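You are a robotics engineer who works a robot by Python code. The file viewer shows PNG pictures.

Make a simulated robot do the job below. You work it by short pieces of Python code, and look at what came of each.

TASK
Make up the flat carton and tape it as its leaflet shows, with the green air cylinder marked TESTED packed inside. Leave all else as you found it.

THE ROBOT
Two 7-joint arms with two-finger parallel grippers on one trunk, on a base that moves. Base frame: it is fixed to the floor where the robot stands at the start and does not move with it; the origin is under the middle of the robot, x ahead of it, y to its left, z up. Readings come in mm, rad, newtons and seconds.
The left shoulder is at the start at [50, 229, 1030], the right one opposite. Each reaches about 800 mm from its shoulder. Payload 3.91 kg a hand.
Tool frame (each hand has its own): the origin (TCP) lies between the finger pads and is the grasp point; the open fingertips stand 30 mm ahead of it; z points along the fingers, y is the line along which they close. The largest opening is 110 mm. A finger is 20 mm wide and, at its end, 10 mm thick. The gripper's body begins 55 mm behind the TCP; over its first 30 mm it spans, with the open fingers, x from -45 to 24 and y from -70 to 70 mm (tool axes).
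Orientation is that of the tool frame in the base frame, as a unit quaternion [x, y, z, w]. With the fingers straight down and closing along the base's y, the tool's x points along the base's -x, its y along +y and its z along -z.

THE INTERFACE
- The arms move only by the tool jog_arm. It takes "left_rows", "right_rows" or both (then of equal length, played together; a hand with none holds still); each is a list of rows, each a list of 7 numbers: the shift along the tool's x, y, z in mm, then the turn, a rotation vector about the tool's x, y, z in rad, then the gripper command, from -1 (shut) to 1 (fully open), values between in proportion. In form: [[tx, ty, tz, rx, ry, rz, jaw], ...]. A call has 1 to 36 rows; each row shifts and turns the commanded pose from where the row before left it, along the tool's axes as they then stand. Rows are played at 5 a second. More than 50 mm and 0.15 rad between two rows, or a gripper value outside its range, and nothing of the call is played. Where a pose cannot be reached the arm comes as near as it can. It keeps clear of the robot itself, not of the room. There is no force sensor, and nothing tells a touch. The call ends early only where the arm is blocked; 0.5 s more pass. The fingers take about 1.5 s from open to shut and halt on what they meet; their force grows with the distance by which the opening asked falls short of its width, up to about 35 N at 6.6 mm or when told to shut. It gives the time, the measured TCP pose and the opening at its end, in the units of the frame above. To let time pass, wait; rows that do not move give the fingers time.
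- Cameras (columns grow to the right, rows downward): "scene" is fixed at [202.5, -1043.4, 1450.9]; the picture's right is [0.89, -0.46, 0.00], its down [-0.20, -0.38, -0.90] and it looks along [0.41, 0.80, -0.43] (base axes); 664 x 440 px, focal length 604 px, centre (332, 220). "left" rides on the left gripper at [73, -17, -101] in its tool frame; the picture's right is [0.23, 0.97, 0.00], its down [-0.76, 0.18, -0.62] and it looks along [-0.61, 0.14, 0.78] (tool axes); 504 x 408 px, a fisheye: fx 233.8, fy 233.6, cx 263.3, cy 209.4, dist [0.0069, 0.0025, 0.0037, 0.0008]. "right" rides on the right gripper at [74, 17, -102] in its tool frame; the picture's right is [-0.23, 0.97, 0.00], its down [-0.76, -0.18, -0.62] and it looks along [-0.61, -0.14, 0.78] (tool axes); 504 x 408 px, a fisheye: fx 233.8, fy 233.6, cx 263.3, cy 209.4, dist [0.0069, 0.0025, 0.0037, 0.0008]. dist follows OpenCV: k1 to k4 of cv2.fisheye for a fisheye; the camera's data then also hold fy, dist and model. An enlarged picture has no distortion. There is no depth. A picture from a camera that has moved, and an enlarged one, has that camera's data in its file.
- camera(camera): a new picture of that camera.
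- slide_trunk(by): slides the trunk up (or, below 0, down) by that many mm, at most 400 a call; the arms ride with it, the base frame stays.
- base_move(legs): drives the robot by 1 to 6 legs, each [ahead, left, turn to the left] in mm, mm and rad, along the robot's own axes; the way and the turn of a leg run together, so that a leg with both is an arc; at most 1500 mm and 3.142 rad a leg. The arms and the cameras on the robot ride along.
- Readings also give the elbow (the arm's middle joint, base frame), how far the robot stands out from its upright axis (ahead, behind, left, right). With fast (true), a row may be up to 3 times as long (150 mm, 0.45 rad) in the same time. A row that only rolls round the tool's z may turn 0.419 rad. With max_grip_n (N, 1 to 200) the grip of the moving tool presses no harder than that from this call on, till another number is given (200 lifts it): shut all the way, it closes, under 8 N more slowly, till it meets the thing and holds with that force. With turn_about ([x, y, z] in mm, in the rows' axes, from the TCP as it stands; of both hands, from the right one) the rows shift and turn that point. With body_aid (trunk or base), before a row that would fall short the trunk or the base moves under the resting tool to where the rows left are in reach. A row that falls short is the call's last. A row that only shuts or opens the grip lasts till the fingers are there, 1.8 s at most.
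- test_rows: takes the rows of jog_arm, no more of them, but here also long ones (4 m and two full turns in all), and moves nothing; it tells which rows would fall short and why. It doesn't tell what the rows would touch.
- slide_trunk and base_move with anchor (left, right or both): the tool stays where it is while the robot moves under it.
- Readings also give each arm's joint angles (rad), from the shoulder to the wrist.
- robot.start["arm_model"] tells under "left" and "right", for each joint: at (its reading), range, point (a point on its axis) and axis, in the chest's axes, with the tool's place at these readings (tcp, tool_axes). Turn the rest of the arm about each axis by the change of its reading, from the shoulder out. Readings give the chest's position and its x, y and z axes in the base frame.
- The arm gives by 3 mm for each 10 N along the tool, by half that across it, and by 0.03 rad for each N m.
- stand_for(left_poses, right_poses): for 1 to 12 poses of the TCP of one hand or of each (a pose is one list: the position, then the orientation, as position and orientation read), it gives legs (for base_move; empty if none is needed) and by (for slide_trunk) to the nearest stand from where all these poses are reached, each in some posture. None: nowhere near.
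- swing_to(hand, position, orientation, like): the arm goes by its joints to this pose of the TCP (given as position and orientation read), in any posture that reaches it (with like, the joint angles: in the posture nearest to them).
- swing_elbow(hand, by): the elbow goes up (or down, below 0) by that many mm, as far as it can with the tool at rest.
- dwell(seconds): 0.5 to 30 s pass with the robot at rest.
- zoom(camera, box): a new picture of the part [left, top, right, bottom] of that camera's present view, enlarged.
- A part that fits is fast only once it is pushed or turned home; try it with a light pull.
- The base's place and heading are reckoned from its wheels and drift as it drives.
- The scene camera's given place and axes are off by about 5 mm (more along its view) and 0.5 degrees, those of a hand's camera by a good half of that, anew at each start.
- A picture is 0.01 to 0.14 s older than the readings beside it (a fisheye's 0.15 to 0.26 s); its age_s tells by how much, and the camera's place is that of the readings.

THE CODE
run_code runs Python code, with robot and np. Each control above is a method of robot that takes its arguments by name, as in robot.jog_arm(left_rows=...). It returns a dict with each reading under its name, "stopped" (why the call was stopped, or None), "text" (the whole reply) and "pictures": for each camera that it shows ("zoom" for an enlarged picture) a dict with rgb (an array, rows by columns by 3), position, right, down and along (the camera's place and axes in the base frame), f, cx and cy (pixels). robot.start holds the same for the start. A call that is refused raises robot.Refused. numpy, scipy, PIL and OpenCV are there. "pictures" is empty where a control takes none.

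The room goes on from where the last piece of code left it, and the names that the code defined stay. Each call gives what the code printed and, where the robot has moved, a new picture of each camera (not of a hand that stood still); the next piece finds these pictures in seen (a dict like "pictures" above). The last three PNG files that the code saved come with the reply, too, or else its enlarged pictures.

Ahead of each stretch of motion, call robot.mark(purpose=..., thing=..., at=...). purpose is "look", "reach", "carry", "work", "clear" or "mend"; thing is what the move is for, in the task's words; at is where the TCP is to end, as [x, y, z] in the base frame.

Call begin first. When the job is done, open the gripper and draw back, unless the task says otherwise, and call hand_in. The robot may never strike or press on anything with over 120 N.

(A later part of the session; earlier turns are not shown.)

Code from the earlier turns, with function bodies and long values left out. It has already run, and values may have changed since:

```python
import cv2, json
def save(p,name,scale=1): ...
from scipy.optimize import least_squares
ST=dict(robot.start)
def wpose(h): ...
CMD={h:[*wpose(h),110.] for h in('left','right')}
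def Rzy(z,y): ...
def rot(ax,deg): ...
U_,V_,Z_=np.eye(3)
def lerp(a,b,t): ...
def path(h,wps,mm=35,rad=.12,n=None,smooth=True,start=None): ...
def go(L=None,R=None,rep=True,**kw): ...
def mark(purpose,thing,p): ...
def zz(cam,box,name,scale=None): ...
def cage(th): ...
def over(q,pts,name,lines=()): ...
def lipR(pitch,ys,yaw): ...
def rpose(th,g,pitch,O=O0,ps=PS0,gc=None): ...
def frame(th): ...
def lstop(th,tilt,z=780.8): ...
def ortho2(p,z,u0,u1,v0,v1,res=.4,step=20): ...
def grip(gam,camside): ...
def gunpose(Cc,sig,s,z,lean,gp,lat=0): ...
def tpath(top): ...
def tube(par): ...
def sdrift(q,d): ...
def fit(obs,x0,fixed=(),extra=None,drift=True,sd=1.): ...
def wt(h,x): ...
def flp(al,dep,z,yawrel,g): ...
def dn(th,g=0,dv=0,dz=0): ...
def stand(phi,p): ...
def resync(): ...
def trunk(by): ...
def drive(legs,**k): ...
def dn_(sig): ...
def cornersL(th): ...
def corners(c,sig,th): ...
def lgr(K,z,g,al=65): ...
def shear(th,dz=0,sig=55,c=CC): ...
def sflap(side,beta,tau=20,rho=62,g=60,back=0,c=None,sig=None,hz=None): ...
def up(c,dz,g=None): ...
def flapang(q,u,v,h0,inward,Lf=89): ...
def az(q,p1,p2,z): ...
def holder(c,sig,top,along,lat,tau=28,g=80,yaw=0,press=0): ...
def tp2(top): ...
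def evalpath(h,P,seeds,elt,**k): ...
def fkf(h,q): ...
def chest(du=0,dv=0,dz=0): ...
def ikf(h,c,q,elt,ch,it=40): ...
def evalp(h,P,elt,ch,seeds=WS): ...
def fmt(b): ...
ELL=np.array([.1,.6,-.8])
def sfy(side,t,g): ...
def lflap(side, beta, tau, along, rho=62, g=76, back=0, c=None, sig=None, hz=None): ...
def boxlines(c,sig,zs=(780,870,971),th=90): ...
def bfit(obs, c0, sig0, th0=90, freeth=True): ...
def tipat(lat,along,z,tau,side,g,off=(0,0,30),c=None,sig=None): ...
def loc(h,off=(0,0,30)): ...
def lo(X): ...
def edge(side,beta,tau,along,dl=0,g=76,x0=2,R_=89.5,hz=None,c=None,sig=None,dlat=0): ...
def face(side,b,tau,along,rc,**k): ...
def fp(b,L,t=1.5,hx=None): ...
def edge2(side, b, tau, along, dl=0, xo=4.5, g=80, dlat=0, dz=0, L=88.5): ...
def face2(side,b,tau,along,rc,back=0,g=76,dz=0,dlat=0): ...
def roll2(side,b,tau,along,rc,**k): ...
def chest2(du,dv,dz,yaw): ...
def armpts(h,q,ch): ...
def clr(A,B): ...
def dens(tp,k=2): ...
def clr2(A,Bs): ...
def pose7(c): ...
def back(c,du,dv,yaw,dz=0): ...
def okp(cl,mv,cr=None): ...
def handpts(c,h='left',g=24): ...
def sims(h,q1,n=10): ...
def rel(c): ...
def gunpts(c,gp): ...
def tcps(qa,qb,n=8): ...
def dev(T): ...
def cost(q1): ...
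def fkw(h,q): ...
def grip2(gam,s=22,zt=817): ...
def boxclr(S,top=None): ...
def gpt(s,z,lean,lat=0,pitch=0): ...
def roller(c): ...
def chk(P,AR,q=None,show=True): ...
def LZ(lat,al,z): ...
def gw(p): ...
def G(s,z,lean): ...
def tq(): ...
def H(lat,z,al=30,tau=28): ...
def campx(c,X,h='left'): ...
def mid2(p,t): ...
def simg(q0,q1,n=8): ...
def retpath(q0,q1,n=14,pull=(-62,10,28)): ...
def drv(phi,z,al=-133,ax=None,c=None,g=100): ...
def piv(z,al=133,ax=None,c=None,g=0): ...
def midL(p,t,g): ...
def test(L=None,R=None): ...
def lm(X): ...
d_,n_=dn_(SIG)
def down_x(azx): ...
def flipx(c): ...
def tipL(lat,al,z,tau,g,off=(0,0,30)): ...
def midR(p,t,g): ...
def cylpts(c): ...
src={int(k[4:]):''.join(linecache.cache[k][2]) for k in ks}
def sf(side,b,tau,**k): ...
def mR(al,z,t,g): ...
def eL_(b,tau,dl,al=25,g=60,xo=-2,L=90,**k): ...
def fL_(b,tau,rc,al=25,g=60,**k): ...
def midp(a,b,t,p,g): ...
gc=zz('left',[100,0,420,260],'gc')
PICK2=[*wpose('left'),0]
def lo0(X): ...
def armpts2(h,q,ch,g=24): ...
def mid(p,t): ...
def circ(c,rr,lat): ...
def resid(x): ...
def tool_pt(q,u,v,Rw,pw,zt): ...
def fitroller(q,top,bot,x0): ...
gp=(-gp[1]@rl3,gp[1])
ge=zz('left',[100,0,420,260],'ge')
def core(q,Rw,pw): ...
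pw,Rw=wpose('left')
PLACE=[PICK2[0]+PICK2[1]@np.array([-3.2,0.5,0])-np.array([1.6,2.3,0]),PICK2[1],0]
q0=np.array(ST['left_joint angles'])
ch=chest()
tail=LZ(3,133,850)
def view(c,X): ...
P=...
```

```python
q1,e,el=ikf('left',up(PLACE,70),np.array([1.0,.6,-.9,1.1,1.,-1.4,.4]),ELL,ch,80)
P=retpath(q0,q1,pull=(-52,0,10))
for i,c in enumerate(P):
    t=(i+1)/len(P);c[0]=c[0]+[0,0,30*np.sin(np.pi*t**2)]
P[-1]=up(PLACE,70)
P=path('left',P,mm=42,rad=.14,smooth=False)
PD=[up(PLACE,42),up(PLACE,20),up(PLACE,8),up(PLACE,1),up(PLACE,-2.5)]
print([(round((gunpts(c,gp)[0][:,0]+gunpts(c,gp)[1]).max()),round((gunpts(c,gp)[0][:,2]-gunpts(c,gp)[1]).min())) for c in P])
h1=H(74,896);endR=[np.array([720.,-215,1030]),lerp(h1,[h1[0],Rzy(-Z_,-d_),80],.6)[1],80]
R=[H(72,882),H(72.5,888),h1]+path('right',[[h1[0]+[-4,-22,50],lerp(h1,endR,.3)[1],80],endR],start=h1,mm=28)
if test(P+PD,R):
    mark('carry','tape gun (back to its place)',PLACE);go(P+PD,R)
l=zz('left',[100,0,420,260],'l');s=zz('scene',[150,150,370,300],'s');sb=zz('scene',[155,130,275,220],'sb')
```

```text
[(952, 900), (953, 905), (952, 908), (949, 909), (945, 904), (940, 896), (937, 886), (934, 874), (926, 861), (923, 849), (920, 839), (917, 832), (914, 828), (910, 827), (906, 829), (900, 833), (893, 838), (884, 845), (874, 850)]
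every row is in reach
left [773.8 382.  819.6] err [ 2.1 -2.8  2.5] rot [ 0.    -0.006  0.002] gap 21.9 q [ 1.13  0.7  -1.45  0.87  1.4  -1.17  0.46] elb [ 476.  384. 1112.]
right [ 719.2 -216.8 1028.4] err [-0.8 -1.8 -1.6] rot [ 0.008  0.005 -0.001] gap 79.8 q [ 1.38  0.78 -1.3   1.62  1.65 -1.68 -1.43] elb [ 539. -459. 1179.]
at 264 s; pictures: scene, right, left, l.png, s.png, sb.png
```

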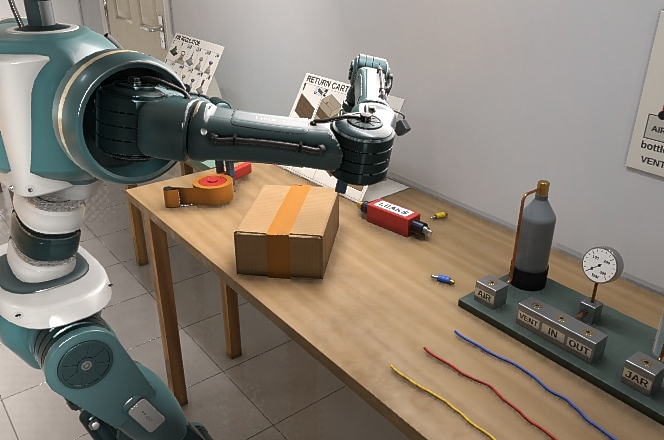

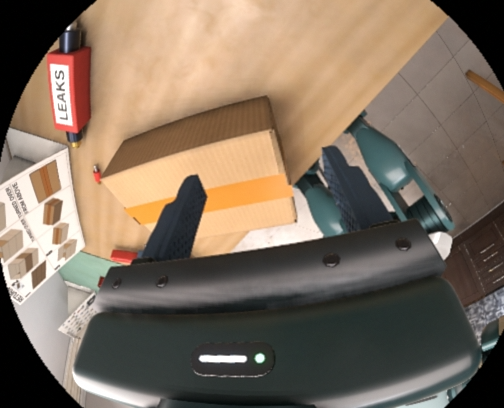

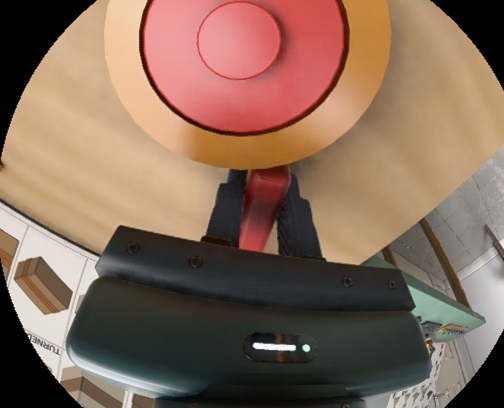

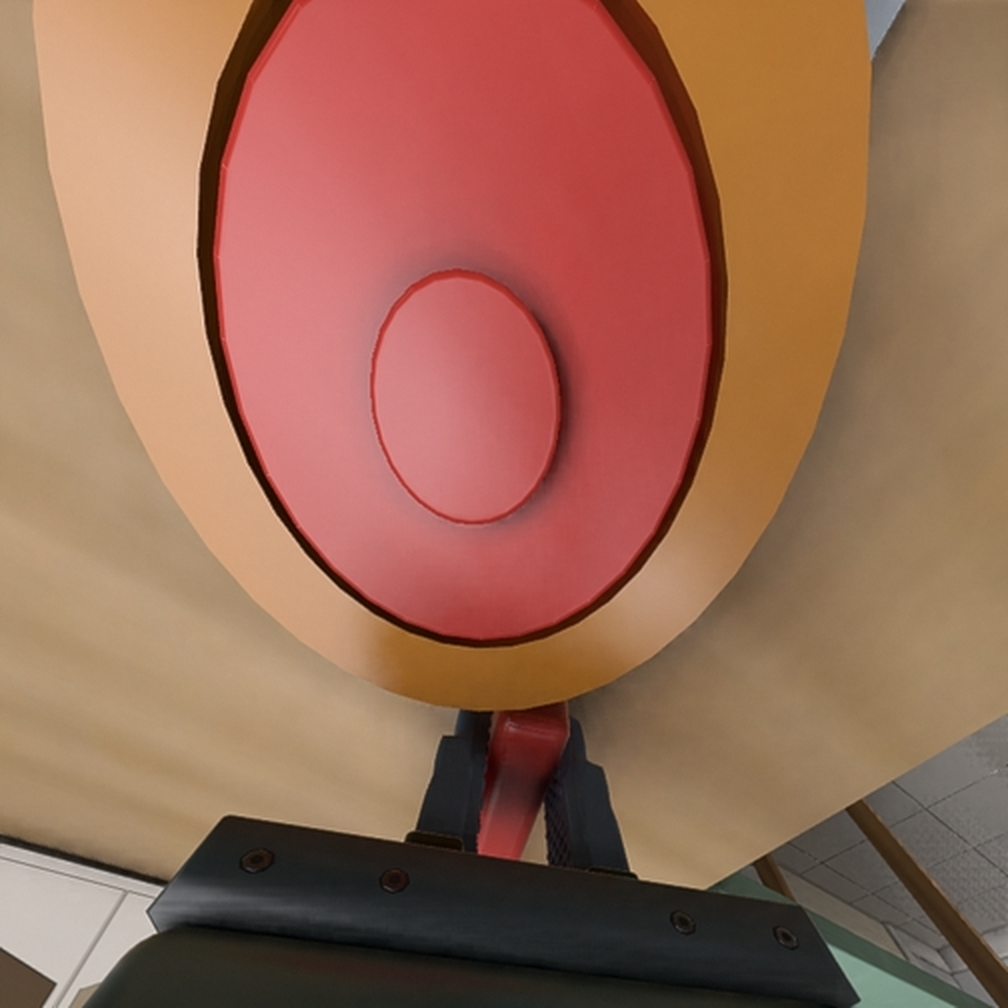

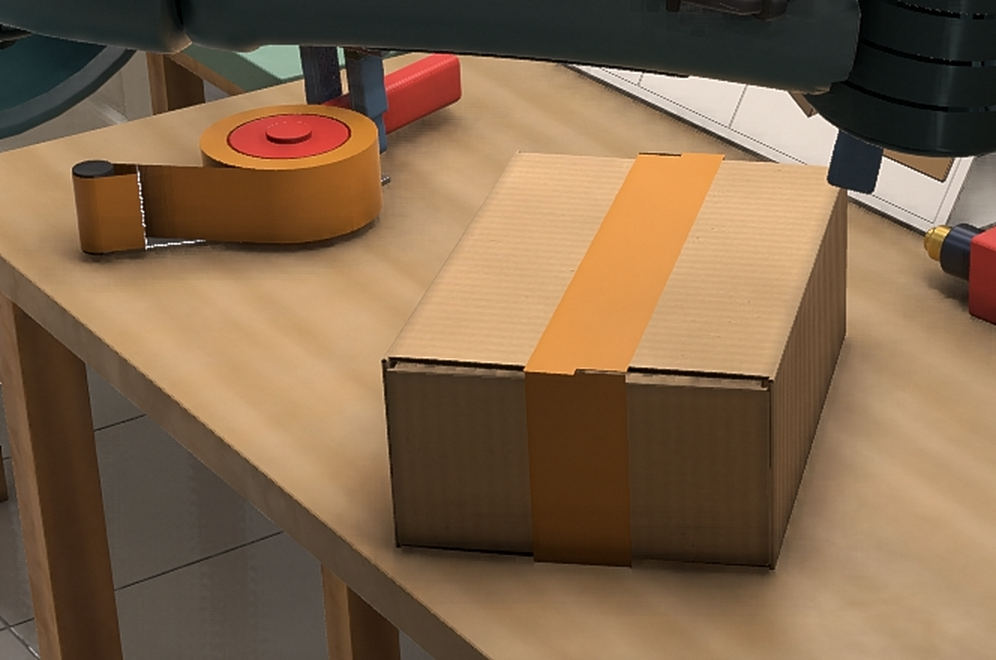

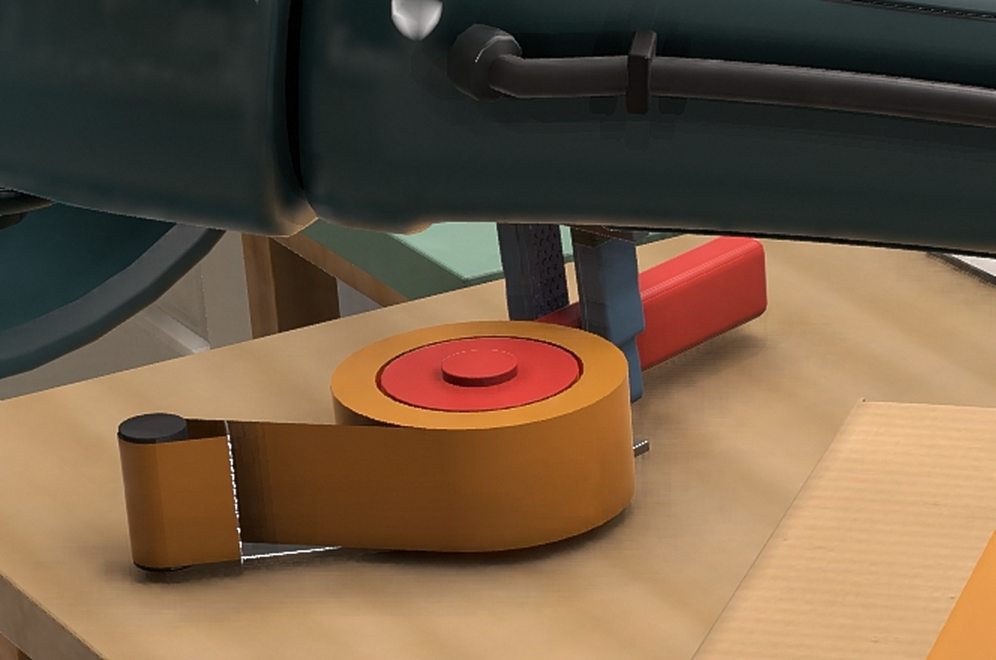

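```python
c0=CMD['left'];o=[c0[0],c0[1],56]
endL=[np.array([770.,300,990]),rot(rot(Z_,-10)@U_,-14)@rot(Z_,50)@c0[1],70]
print(view(endL,tail),view(endL,LZ(3,133,790)))
P=[o,up(o,14)]+path('left',[up(o,62),[np.array([772.,355,945]),lerp(o,endL,.45)[1],64],endL],start=up(o,14),mm=32,rad=.13)
print(len(P),[round(clr(gunpts(PLACE,gp),handpts(c,'left',c[2]))) for c in P])
if test(L=P):
    mark('clear','tape gun',endL);go(L=P)
uv=view(endL,tail)[0]
l=zz('left',[uv[0]-90,max(0,uv[1]-75),uv[0]+90,uv[1]+75],'l');s=zz('scene',[150,150,370,300],'s')
```

```text
(array([205., -47.]), 99) (array([214., -25.]), 99)
11 [4, 2, 17, 39, 57, 73, 81, 91, 102, 112, 120]
every row is in reach
left [768.5 296.6 992. ] err [-1.5 -3.4  2. ] rot [ 0.006 -0.     0.   ] gap 69.8 q [ 1.38  0.78 -1.35  1.18  1.59 -1.56  1.54] elb [ 481.  404. 1173.]
right [ 719.3 -216.8 1028.3] err [-0.7 -1.8 -1.7] rot [ 0.008  0.005 -0.001] gap 79.8 q [ 1.38  0.78 -1.3   1.62  1.65 -1.68 -1.44] elb [ 539. -459. 1179.]
at 268 s; pictures: scene, left, l.png, s.png
```

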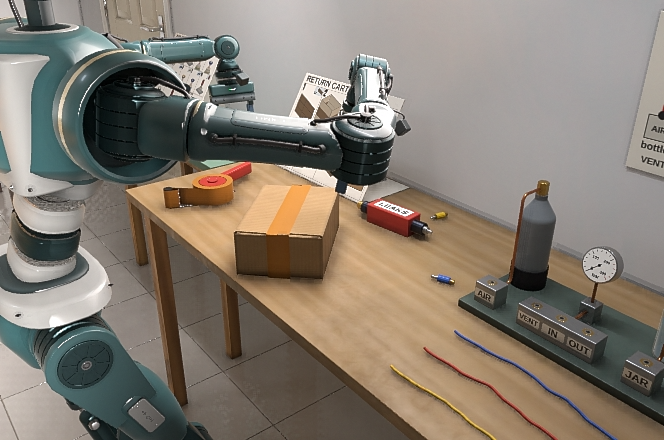

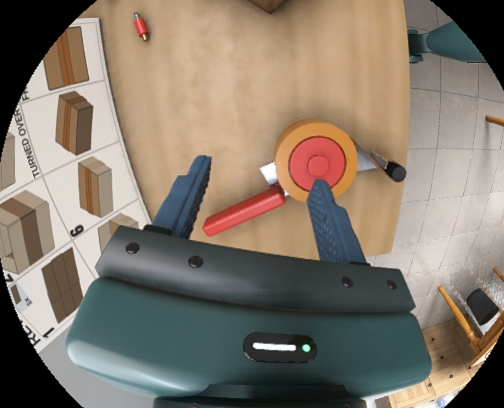

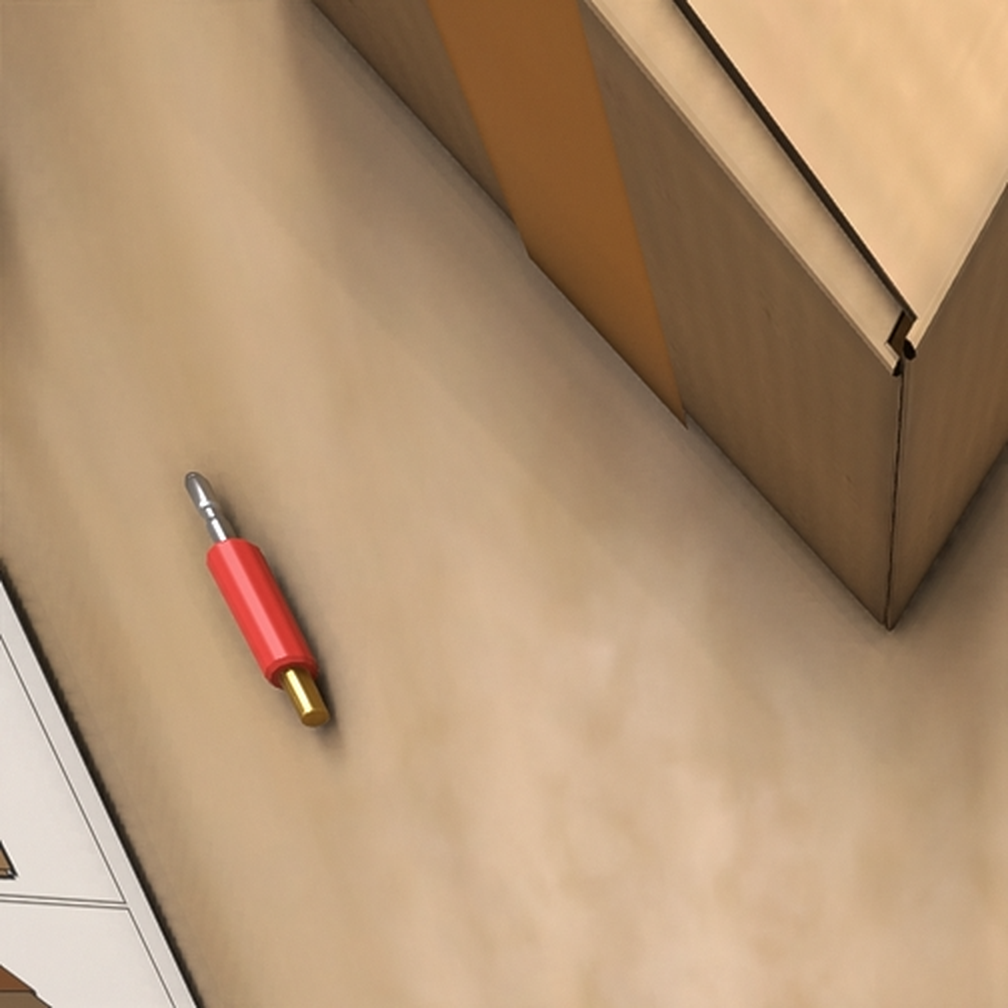

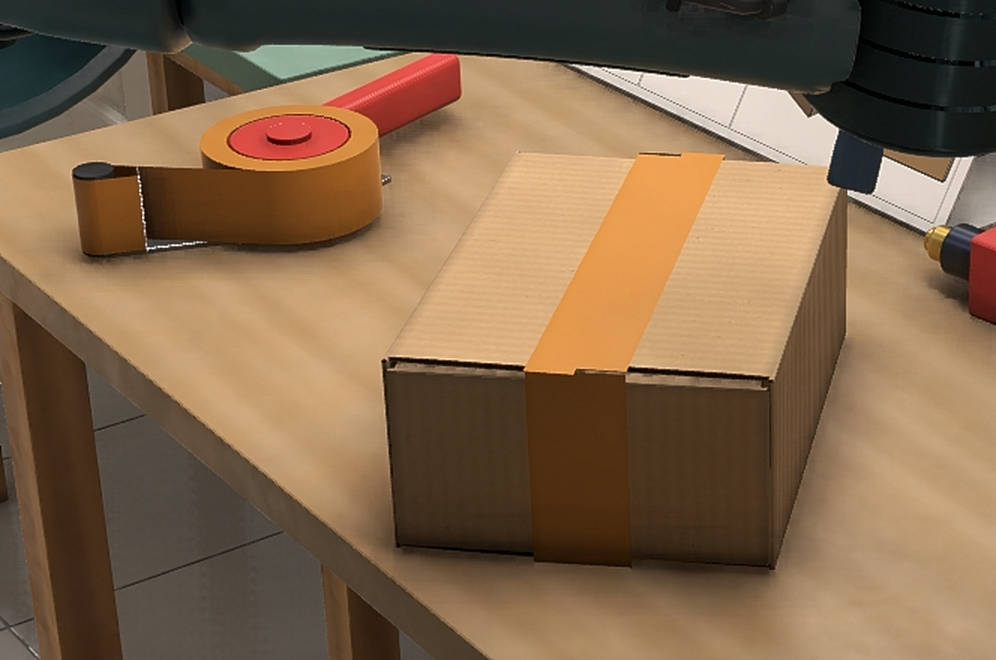

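```python
l=zz('left',[140,0,320,12],'l')
s0=robot.start['pictures']['scene']['rgb'];s1=robot.camera(camera='scene')['pictures']['scene']['rgb']
save(np.vstack([cv2.resize(s0,None,fx=1.6,fy=1.6,interpolation=cv2.INTER_CUBIC),cv2.resize(s1,None,fx=1.6,fy=1.6,interpolation=cv2.INTER_CUBIC)]),'cmpall.png')
lf=zz('left',[0,20,170,340],'lf')
```

```text
at 268 s; pictures: l.png, cmpall.png, lf.png
```

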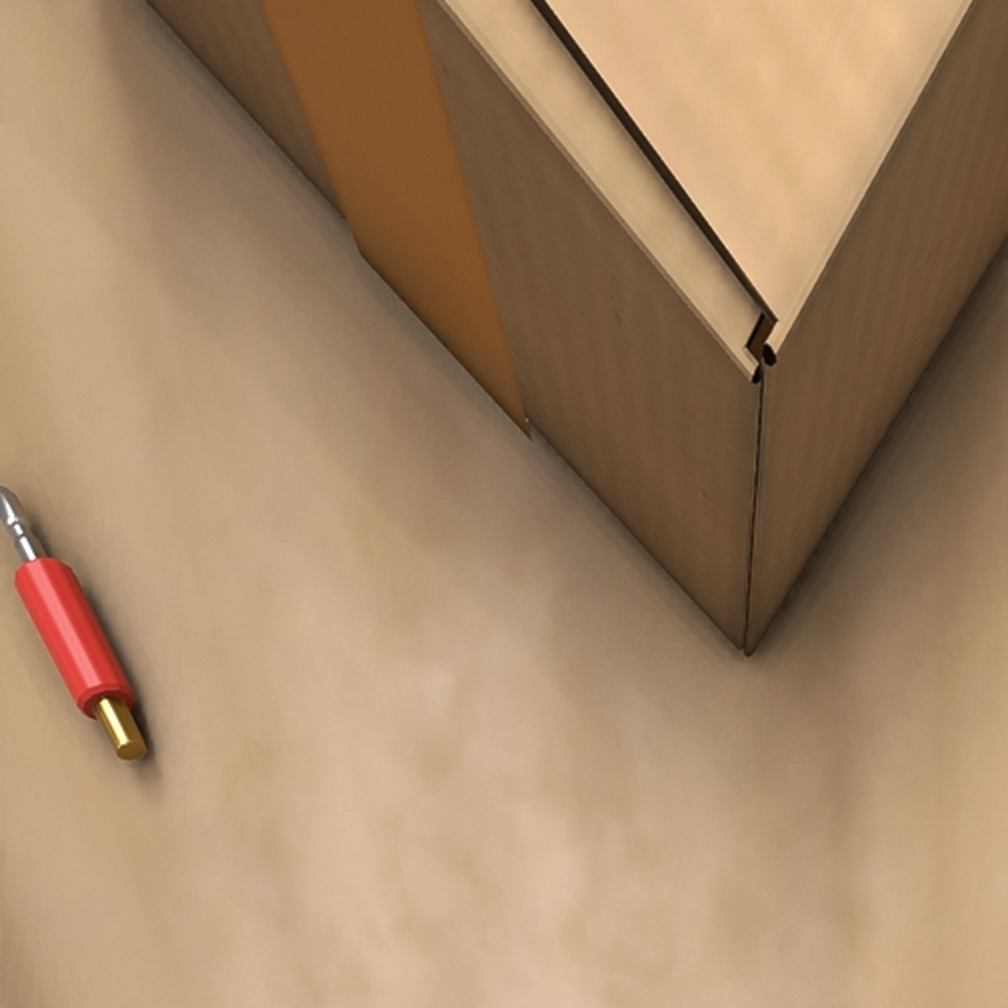

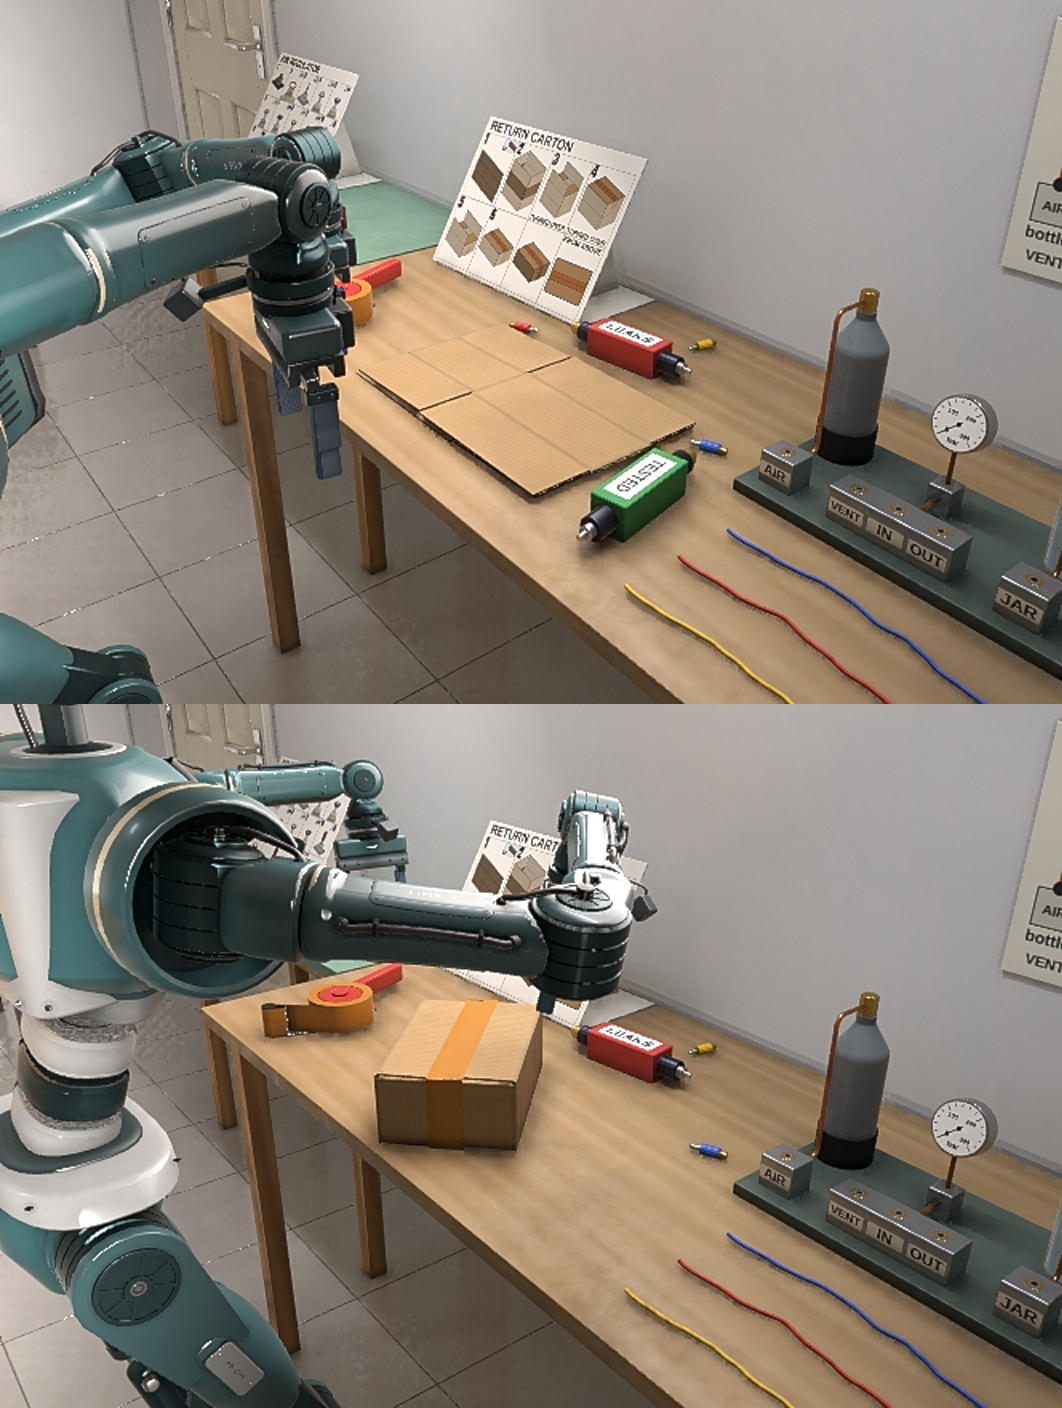

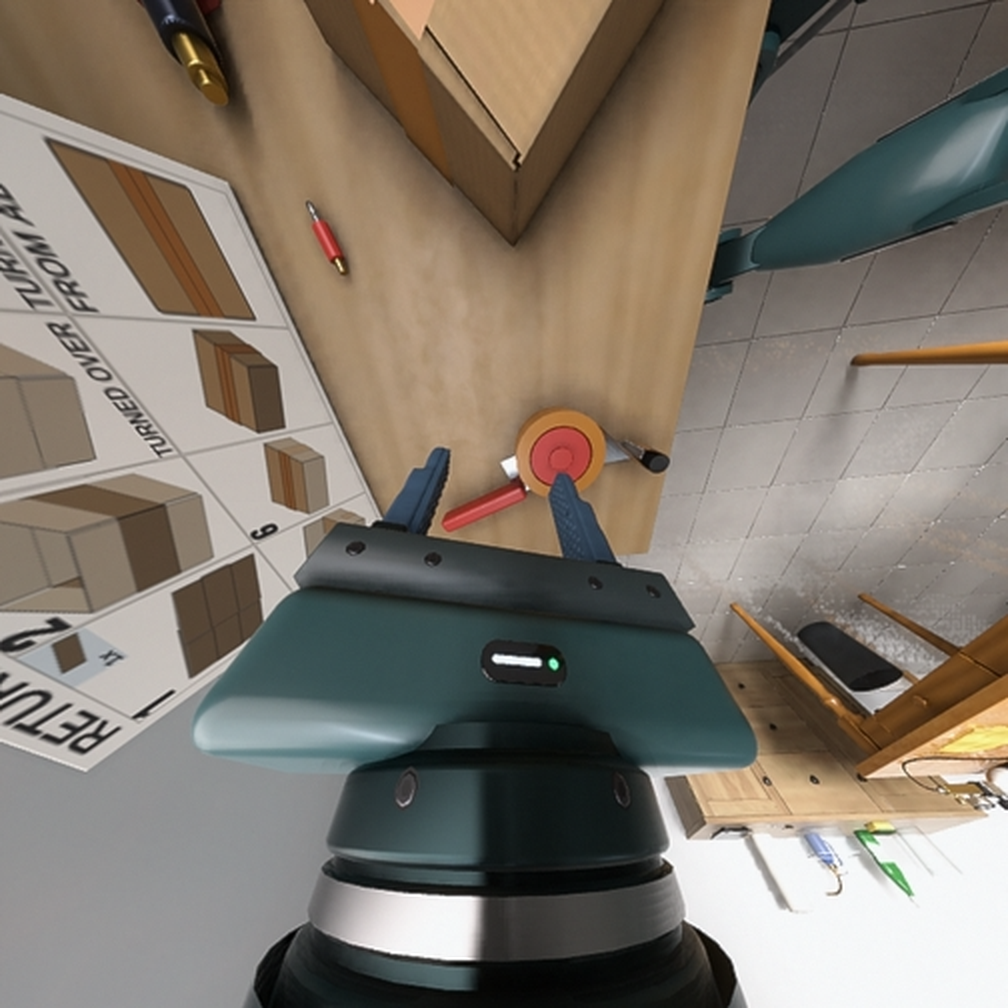

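Request:
hand_in()

```text
Handed in.
```

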